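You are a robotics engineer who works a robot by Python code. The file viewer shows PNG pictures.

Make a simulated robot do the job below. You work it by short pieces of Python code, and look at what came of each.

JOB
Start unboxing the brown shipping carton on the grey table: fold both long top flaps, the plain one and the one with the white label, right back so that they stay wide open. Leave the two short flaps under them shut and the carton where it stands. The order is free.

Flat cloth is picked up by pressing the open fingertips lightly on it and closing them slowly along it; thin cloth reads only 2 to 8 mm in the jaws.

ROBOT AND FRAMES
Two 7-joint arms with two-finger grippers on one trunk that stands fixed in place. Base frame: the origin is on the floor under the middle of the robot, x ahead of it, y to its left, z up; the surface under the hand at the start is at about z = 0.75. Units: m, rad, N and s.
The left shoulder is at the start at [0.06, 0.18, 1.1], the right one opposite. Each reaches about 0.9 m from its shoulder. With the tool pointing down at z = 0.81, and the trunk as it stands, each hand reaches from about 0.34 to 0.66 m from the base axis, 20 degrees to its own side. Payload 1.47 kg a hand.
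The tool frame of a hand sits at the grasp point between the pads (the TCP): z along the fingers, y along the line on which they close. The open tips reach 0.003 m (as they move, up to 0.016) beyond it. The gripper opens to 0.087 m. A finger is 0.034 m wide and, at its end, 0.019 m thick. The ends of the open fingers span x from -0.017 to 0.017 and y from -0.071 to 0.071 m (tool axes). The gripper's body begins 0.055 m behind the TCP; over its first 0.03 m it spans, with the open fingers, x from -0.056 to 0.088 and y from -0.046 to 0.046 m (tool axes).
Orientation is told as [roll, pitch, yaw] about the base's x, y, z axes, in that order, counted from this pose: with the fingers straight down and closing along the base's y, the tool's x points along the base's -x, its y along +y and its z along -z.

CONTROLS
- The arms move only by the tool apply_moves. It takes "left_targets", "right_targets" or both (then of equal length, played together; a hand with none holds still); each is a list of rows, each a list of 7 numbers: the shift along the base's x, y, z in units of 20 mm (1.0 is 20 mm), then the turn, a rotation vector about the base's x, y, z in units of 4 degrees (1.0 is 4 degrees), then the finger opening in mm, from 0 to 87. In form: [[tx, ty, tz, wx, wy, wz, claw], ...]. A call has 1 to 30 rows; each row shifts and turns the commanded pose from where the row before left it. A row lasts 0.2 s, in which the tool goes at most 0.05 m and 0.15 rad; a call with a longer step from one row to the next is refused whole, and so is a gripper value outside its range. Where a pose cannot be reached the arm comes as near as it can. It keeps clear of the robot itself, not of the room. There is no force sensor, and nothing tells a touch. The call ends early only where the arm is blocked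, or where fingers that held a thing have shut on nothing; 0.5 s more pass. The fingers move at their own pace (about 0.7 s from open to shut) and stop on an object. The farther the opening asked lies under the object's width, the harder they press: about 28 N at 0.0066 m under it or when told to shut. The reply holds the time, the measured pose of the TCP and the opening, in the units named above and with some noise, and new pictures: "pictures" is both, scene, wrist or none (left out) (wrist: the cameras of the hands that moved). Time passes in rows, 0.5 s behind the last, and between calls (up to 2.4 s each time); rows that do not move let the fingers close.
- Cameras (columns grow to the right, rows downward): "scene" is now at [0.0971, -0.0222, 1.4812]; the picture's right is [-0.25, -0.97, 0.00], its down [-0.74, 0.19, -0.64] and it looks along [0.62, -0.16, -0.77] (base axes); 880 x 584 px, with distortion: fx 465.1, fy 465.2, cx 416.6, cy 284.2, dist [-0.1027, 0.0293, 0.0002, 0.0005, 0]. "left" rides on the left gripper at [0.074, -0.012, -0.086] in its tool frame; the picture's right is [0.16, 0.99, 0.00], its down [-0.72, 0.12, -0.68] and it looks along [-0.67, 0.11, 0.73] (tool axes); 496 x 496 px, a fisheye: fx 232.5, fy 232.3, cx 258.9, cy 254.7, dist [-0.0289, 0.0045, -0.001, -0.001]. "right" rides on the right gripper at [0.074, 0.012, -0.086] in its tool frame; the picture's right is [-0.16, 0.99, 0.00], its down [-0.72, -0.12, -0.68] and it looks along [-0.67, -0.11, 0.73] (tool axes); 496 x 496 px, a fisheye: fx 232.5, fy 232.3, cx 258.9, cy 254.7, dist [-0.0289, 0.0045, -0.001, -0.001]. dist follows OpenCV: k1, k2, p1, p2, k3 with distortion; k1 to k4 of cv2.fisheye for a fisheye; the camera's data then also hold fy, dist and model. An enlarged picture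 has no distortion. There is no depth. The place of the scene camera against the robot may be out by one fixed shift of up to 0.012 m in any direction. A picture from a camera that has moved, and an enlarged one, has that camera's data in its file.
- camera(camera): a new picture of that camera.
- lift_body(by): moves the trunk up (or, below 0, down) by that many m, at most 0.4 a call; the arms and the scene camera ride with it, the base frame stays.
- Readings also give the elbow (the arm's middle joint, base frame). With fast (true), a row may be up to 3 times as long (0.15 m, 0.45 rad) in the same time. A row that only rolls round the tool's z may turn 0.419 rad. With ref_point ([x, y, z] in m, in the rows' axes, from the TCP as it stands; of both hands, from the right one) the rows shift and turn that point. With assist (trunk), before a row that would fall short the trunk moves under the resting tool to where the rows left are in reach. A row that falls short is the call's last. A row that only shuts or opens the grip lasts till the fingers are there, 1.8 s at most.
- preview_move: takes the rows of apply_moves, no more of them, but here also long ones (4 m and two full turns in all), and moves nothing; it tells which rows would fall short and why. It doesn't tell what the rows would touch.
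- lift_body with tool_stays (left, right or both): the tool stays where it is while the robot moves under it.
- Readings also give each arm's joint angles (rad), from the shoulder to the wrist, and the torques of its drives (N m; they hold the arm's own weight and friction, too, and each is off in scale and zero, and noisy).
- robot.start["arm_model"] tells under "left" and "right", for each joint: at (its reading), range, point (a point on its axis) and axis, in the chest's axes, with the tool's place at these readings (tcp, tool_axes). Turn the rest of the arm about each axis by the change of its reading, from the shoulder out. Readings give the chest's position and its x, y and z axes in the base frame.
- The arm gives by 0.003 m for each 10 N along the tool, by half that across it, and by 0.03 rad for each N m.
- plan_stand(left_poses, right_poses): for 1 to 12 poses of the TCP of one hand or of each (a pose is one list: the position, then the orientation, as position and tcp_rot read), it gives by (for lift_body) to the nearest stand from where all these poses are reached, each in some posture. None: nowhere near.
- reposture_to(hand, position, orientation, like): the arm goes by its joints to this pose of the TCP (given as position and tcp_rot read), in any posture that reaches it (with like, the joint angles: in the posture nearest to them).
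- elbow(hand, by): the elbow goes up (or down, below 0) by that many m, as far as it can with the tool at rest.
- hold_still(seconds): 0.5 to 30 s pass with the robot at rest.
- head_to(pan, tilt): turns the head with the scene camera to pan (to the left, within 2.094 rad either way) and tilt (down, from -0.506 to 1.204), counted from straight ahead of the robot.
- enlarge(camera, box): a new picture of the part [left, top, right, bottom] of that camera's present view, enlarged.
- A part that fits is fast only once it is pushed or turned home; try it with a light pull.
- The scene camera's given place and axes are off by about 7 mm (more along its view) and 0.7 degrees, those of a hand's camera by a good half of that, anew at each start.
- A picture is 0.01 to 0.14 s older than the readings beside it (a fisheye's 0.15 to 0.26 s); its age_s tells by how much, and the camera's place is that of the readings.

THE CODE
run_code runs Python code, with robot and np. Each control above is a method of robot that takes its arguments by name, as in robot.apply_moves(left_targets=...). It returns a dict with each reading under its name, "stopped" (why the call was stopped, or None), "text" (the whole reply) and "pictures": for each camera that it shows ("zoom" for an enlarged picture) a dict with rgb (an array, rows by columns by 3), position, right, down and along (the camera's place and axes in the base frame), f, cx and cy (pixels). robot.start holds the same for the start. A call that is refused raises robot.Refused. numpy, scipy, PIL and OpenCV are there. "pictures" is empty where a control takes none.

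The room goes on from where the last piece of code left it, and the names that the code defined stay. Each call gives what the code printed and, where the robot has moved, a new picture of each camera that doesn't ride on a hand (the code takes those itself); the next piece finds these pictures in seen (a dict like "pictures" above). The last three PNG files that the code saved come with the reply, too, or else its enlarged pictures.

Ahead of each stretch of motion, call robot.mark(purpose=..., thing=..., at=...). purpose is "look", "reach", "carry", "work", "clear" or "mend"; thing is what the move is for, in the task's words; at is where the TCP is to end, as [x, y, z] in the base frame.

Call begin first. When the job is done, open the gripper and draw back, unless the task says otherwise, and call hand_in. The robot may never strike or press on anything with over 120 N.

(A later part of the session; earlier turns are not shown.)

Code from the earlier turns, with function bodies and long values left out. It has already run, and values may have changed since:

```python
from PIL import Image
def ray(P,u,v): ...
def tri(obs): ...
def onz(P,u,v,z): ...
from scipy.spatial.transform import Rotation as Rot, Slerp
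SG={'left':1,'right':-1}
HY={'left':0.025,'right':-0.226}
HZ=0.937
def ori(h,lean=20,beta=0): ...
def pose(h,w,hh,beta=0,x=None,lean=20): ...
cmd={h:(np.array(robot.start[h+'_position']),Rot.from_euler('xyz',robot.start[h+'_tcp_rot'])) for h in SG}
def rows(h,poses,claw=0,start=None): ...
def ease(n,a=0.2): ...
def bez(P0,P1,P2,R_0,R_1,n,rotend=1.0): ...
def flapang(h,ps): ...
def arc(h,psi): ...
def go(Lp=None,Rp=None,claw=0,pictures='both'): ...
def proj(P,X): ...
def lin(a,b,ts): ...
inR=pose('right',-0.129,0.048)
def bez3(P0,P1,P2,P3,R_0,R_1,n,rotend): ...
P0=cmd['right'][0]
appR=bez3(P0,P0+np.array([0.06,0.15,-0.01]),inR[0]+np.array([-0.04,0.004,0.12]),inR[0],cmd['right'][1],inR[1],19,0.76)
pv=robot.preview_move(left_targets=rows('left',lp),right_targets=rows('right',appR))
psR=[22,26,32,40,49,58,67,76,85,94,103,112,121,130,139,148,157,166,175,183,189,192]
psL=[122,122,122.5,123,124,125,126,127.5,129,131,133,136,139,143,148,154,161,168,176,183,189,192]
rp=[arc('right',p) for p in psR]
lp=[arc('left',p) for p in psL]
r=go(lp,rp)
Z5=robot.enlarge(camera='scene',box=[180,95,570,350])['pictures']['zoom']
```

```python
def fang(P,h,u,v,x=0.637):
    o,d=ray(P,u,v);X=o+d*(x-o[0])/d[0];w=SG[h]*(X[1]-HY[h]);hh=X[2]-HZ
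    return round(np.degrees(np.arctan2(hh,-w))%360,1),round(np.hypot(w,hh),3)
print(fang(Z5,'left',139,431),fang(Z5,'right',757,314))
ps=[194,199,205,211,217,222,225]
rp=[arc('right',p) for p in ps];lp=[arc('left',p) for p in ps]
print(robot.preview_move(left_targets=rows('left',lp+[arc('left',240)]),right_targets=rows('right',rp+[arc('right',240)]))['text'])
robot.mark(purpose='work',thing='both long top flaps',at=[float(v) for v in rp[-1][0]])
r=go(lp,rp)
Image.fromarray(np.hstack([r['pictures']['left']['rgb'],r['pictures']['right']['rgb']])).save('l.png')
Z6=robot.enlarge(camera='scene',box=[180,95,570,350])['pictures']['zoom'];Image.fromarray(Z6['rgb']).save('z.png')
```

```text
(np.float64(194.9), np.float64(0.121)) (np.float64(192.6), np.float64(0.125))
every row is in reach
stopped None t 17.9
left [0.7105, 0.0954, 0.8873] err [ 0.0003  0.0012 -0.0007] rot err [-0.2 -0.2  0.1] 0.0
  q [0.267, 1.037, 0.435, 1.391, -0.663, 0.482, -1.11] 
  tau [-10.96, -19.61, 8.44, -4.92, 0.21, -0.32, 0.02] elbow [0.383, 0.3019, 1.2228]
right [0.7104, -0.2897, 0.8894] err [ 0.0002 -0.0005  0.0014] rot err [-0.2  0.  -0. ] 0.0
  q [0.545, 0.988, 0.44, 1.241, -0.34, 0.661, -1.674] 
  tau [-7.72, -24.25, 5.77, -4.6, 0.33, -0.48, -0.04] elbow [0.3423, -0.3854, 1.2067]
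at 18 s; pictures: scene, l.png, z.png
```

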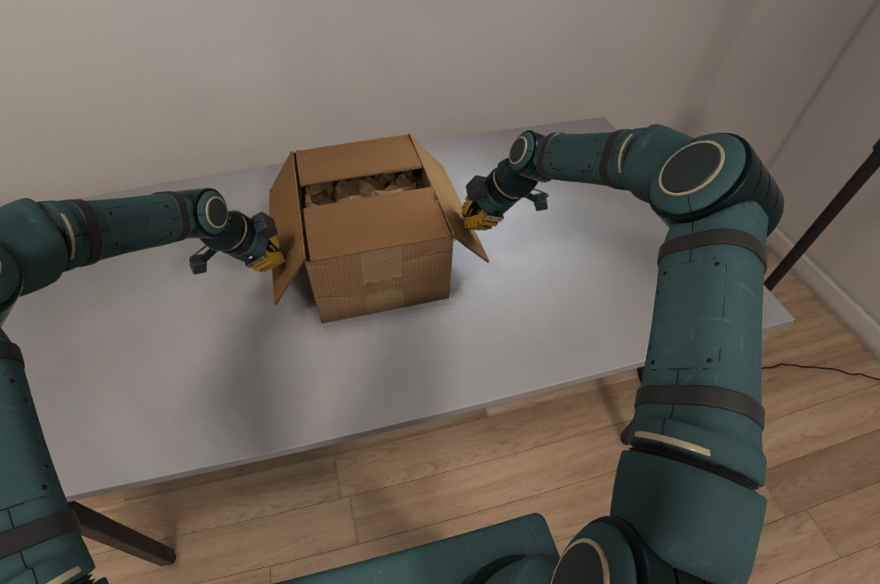

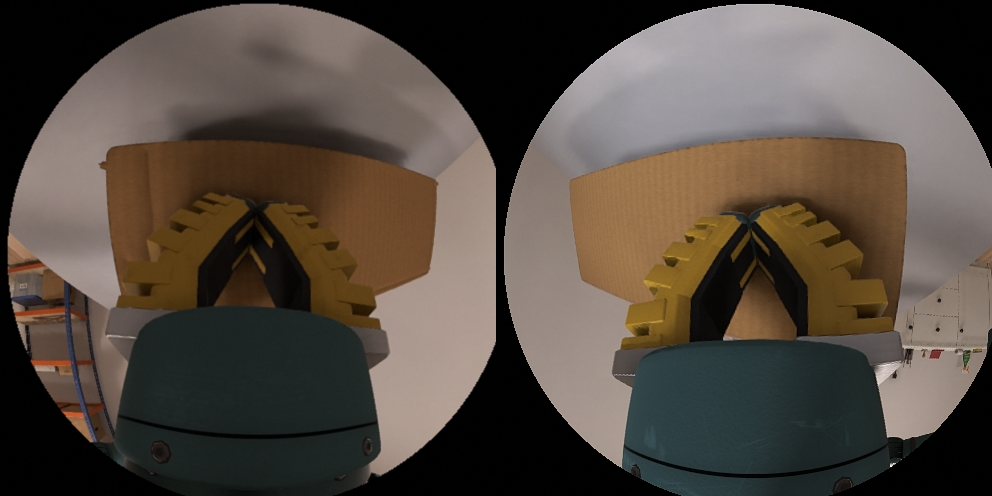

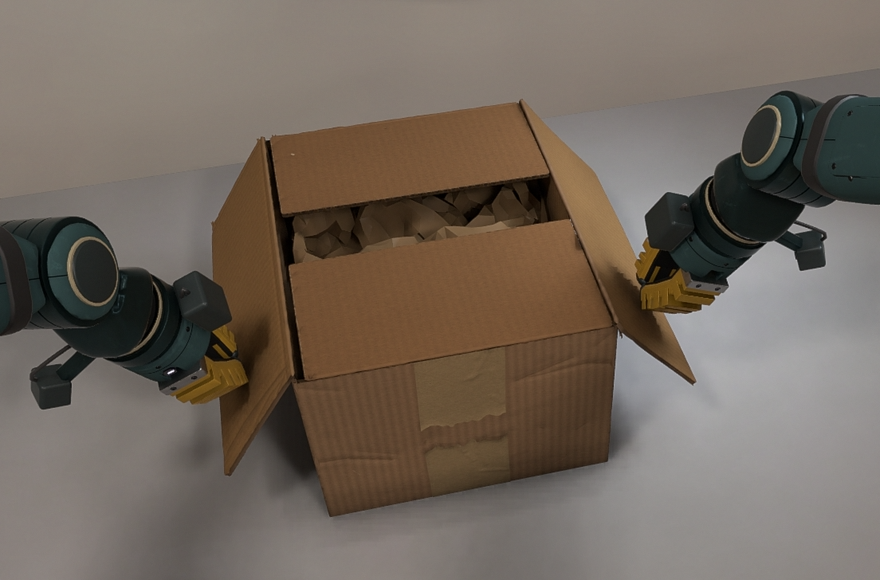

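```python
print(fang(Z6,'left',227,475),fang(Z6,'right',695,383))
ps=[227,231,235,238,238,238]
robot.mark(purpose='work',thing='both long top flaps',at=[float(v) for v in arc('right',238)[0]])
r=go([arc('left',p) for p in ps],[arc('right',p) for p in ps],pictures='scene')
Image.fromarray(r['pictures']['scene']['rgb']).save('s.png')
if r['stopped'] is None:
    ps=[235,229,221,212,203,194,185,177,172]
    robot.mark(purpose='clear',thing='both long top flaps',at=[float(v) for v in arc('right',172)[0]])
    r=go([arc('left',p) for p in ps],[arc('right',p) for p in ps])
    Image.fromarray(np.hstack([r['pictures']['left']['rgb'],r['pictures']['right']['rgb']])).save('l.png')
Z7=robot.enlarge(camera='scene',box=[180,95,570,350])['pictures']['zoom'];Image.fromarray(Z7['rgb']).save('z.png')
```

```text
(np.float64(235.6), np.float64(0.121)) (np.float64(231.7), np.float64(0.125))
stopped None t 19.2
left [0.71, 0.0816, 0.8737] err [-0.0002  0.0011 -0.0006] rot err [-0.  -0.2  0.2] 0.0
  q [0.307, 1.091, 0.489, 1.379, -0.637, 0.449, -1.147] 
  tau [-10.45, -20.22, 8.85, -4.51, 0.29, -0.34, -0.03] elbow [0.3903, 0.306, 1.2011]
right [0.71, -0.2759, 0.8758] err [-0.0002 -0.0004  0.0015] rot err [ 0.1 -0.1  0. ] 0.0
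  q [0.583, 1.037, 0.496, 1.23, -0.3, 0.656, -1.712] 
  tau [-7.79, -23.22, 6.64, -4.5, 0.57, -0.27, -0.03] elbow [0.348, -0.3879, 1.1906]
stopped None t 21.5
left [0.7094, 0.1122, 0.9624] err [-0.0008 -0.0003  0.0006] rot err [ 0.  -0.1 -0.1] 0.0
  q [0.049, 0.888, 0.25, 1.377, -0.771, 0.689, -0.979] 
  tau [-9.87, -21.35, 6.77, -6.99, 0.04, -0.31, 0.0] elbow [0.3648, 0.2561, 1.2856]
right [0.7119, -0.307, 0.9615] err [ 0.0017  0.0005 -0.0003] rot err [-0.  -0.1 -0.2] 0.0
  q [0.339, 0.815, 0.229, 1.292, -0.517, 0.703, -1.485] 
  tau [-7.83, -23.42, 4.89, -6.66, 0.15, -0.58, -0.07] elbow [0.3357, -0.3358, 1.2777]
at 21 s; pictures: scene, s.png, l.png, z.png
```

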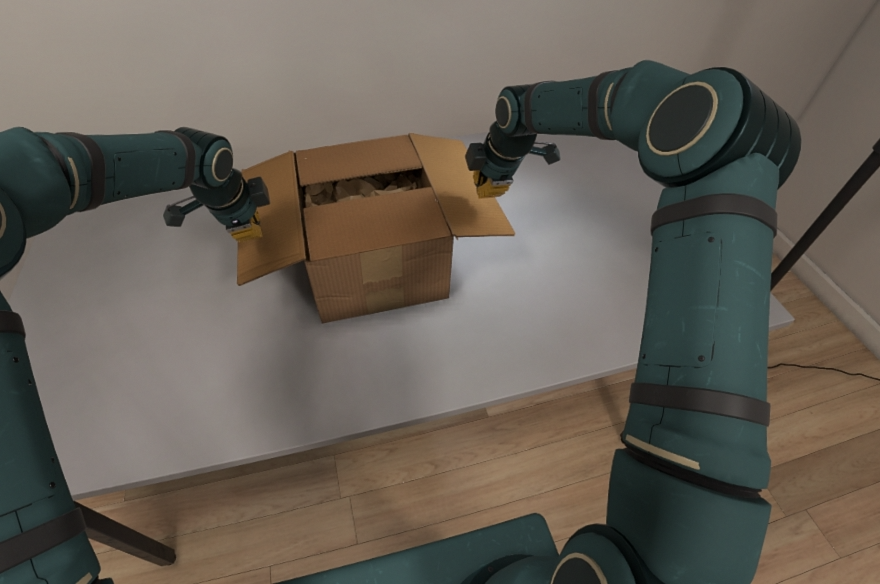

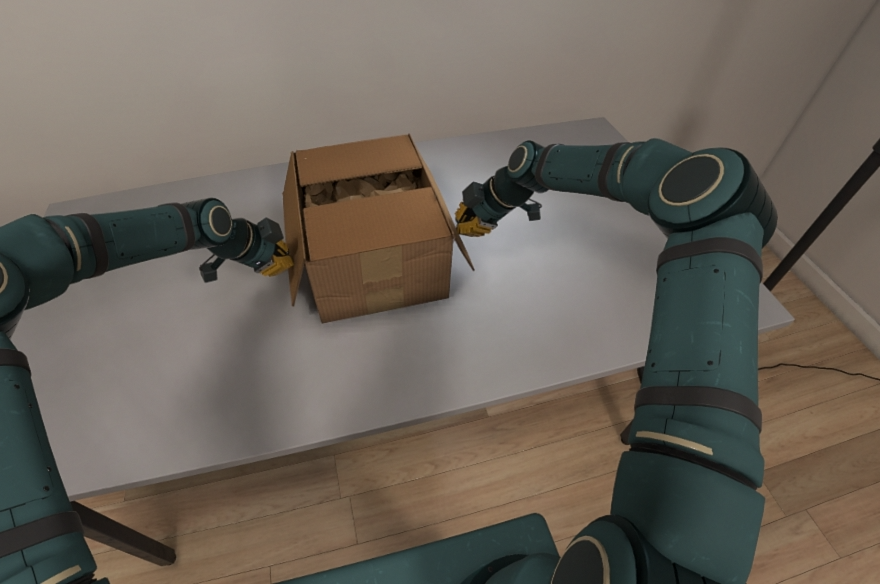

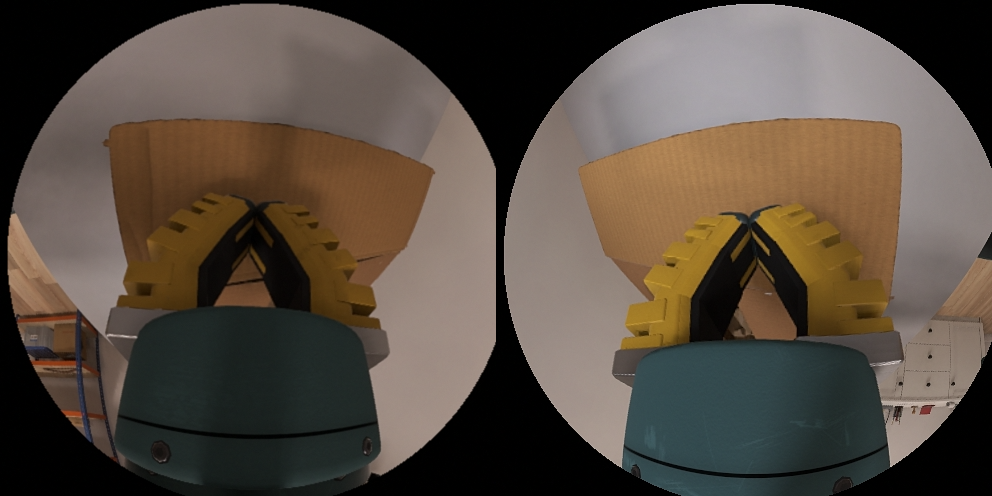

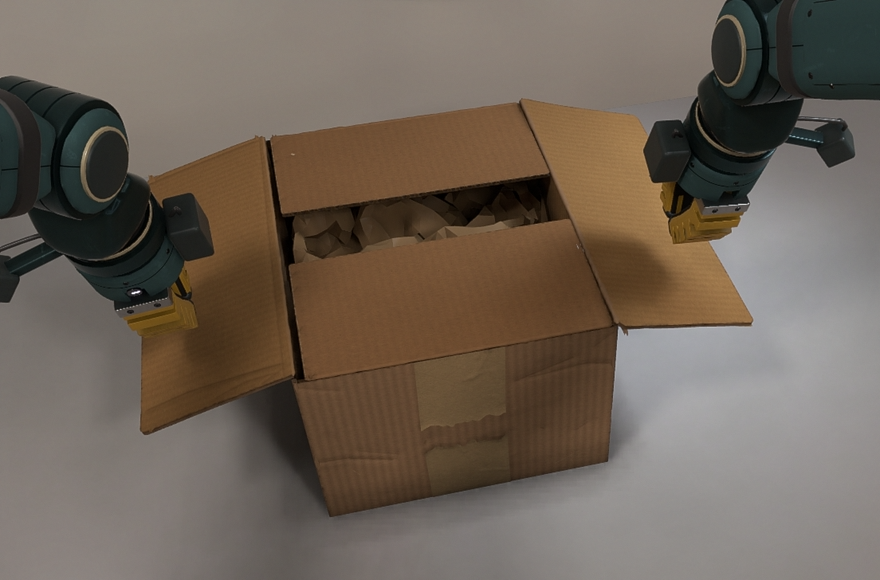

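```python
print(fang(Z7,'left',142,434),fang(Z7,'right',752,323))
ends={h:(cmd[h][0]+np.array([-0.13,SG[h]*0.05,0.15]),ori(h,10,0)) for h in SG}
pp={h:bez(cmd[h][0],cmd[h][0]+np.array([-0.02,0,0.1]),ends[h][0],cmd[h][1],ends[h][1],9) for h in SG}
robot.mark(purpose='clear',thing='both long top flaps',at=[float(v) for v in ends['right'][0]])
r=go(pp['left'],pp['right'],claw=[0,0,20,45,70,87,87,87,87],pictures='scene')
Z8=robot.enlarge(camera='scene',box=[180,95,570,350])['pictures']['zoom'];Image.fromarray(Z8['rgb']).save('z.png')
```

```text
(np.float64(196.8), np.float64(0.121)) (np.float64(197.2), np.float64(0.125))
stopped None t 23.7
left [0.579, 0.1637, 1.111] err [-0.0012  0.0012 -0.0008] rot err [0.1 0.  0.1] 0.0868
  q [0.073, 0.438, 0.325, 1.669, -0.607, 1.037, -1.075] 
  tau [-8.06, -15.46, 6.18, -8.04, -0.02, 0.06, 0.01] elbow [0.2489, 0.2896, 1.392]
right [0.5799, -0.3572, 1.1103] err [-0.0003  0.0003 -0.0015] rot err [ 0.1 -0.3  0.1] 0.0872
  q [0.375, 0.379, 0.236, 1.538, -0.463, 1.038, -1.571] 
  tau [-6.43, -17.25, 3.98, -7.16, -0.02, -0.23, -0.02] elbow [0.2155, -0.3421, 1.3841]
at 24 s; pictures: scene, z.png
```

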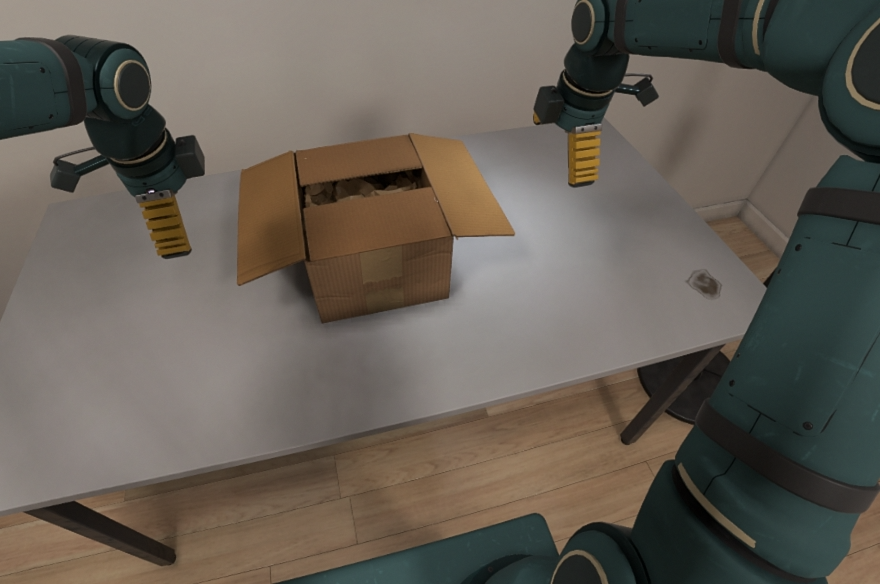

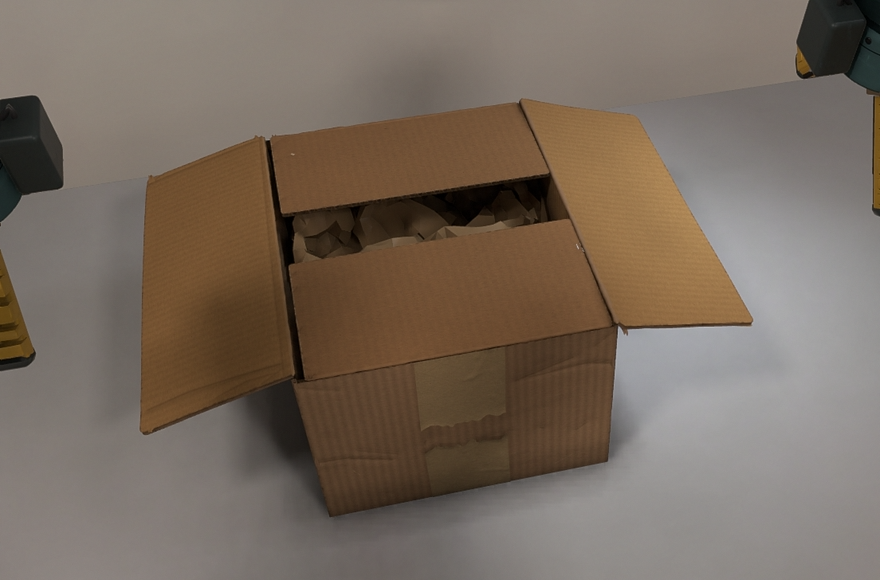

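Request:
hand_in()

```text
Handed in.
```

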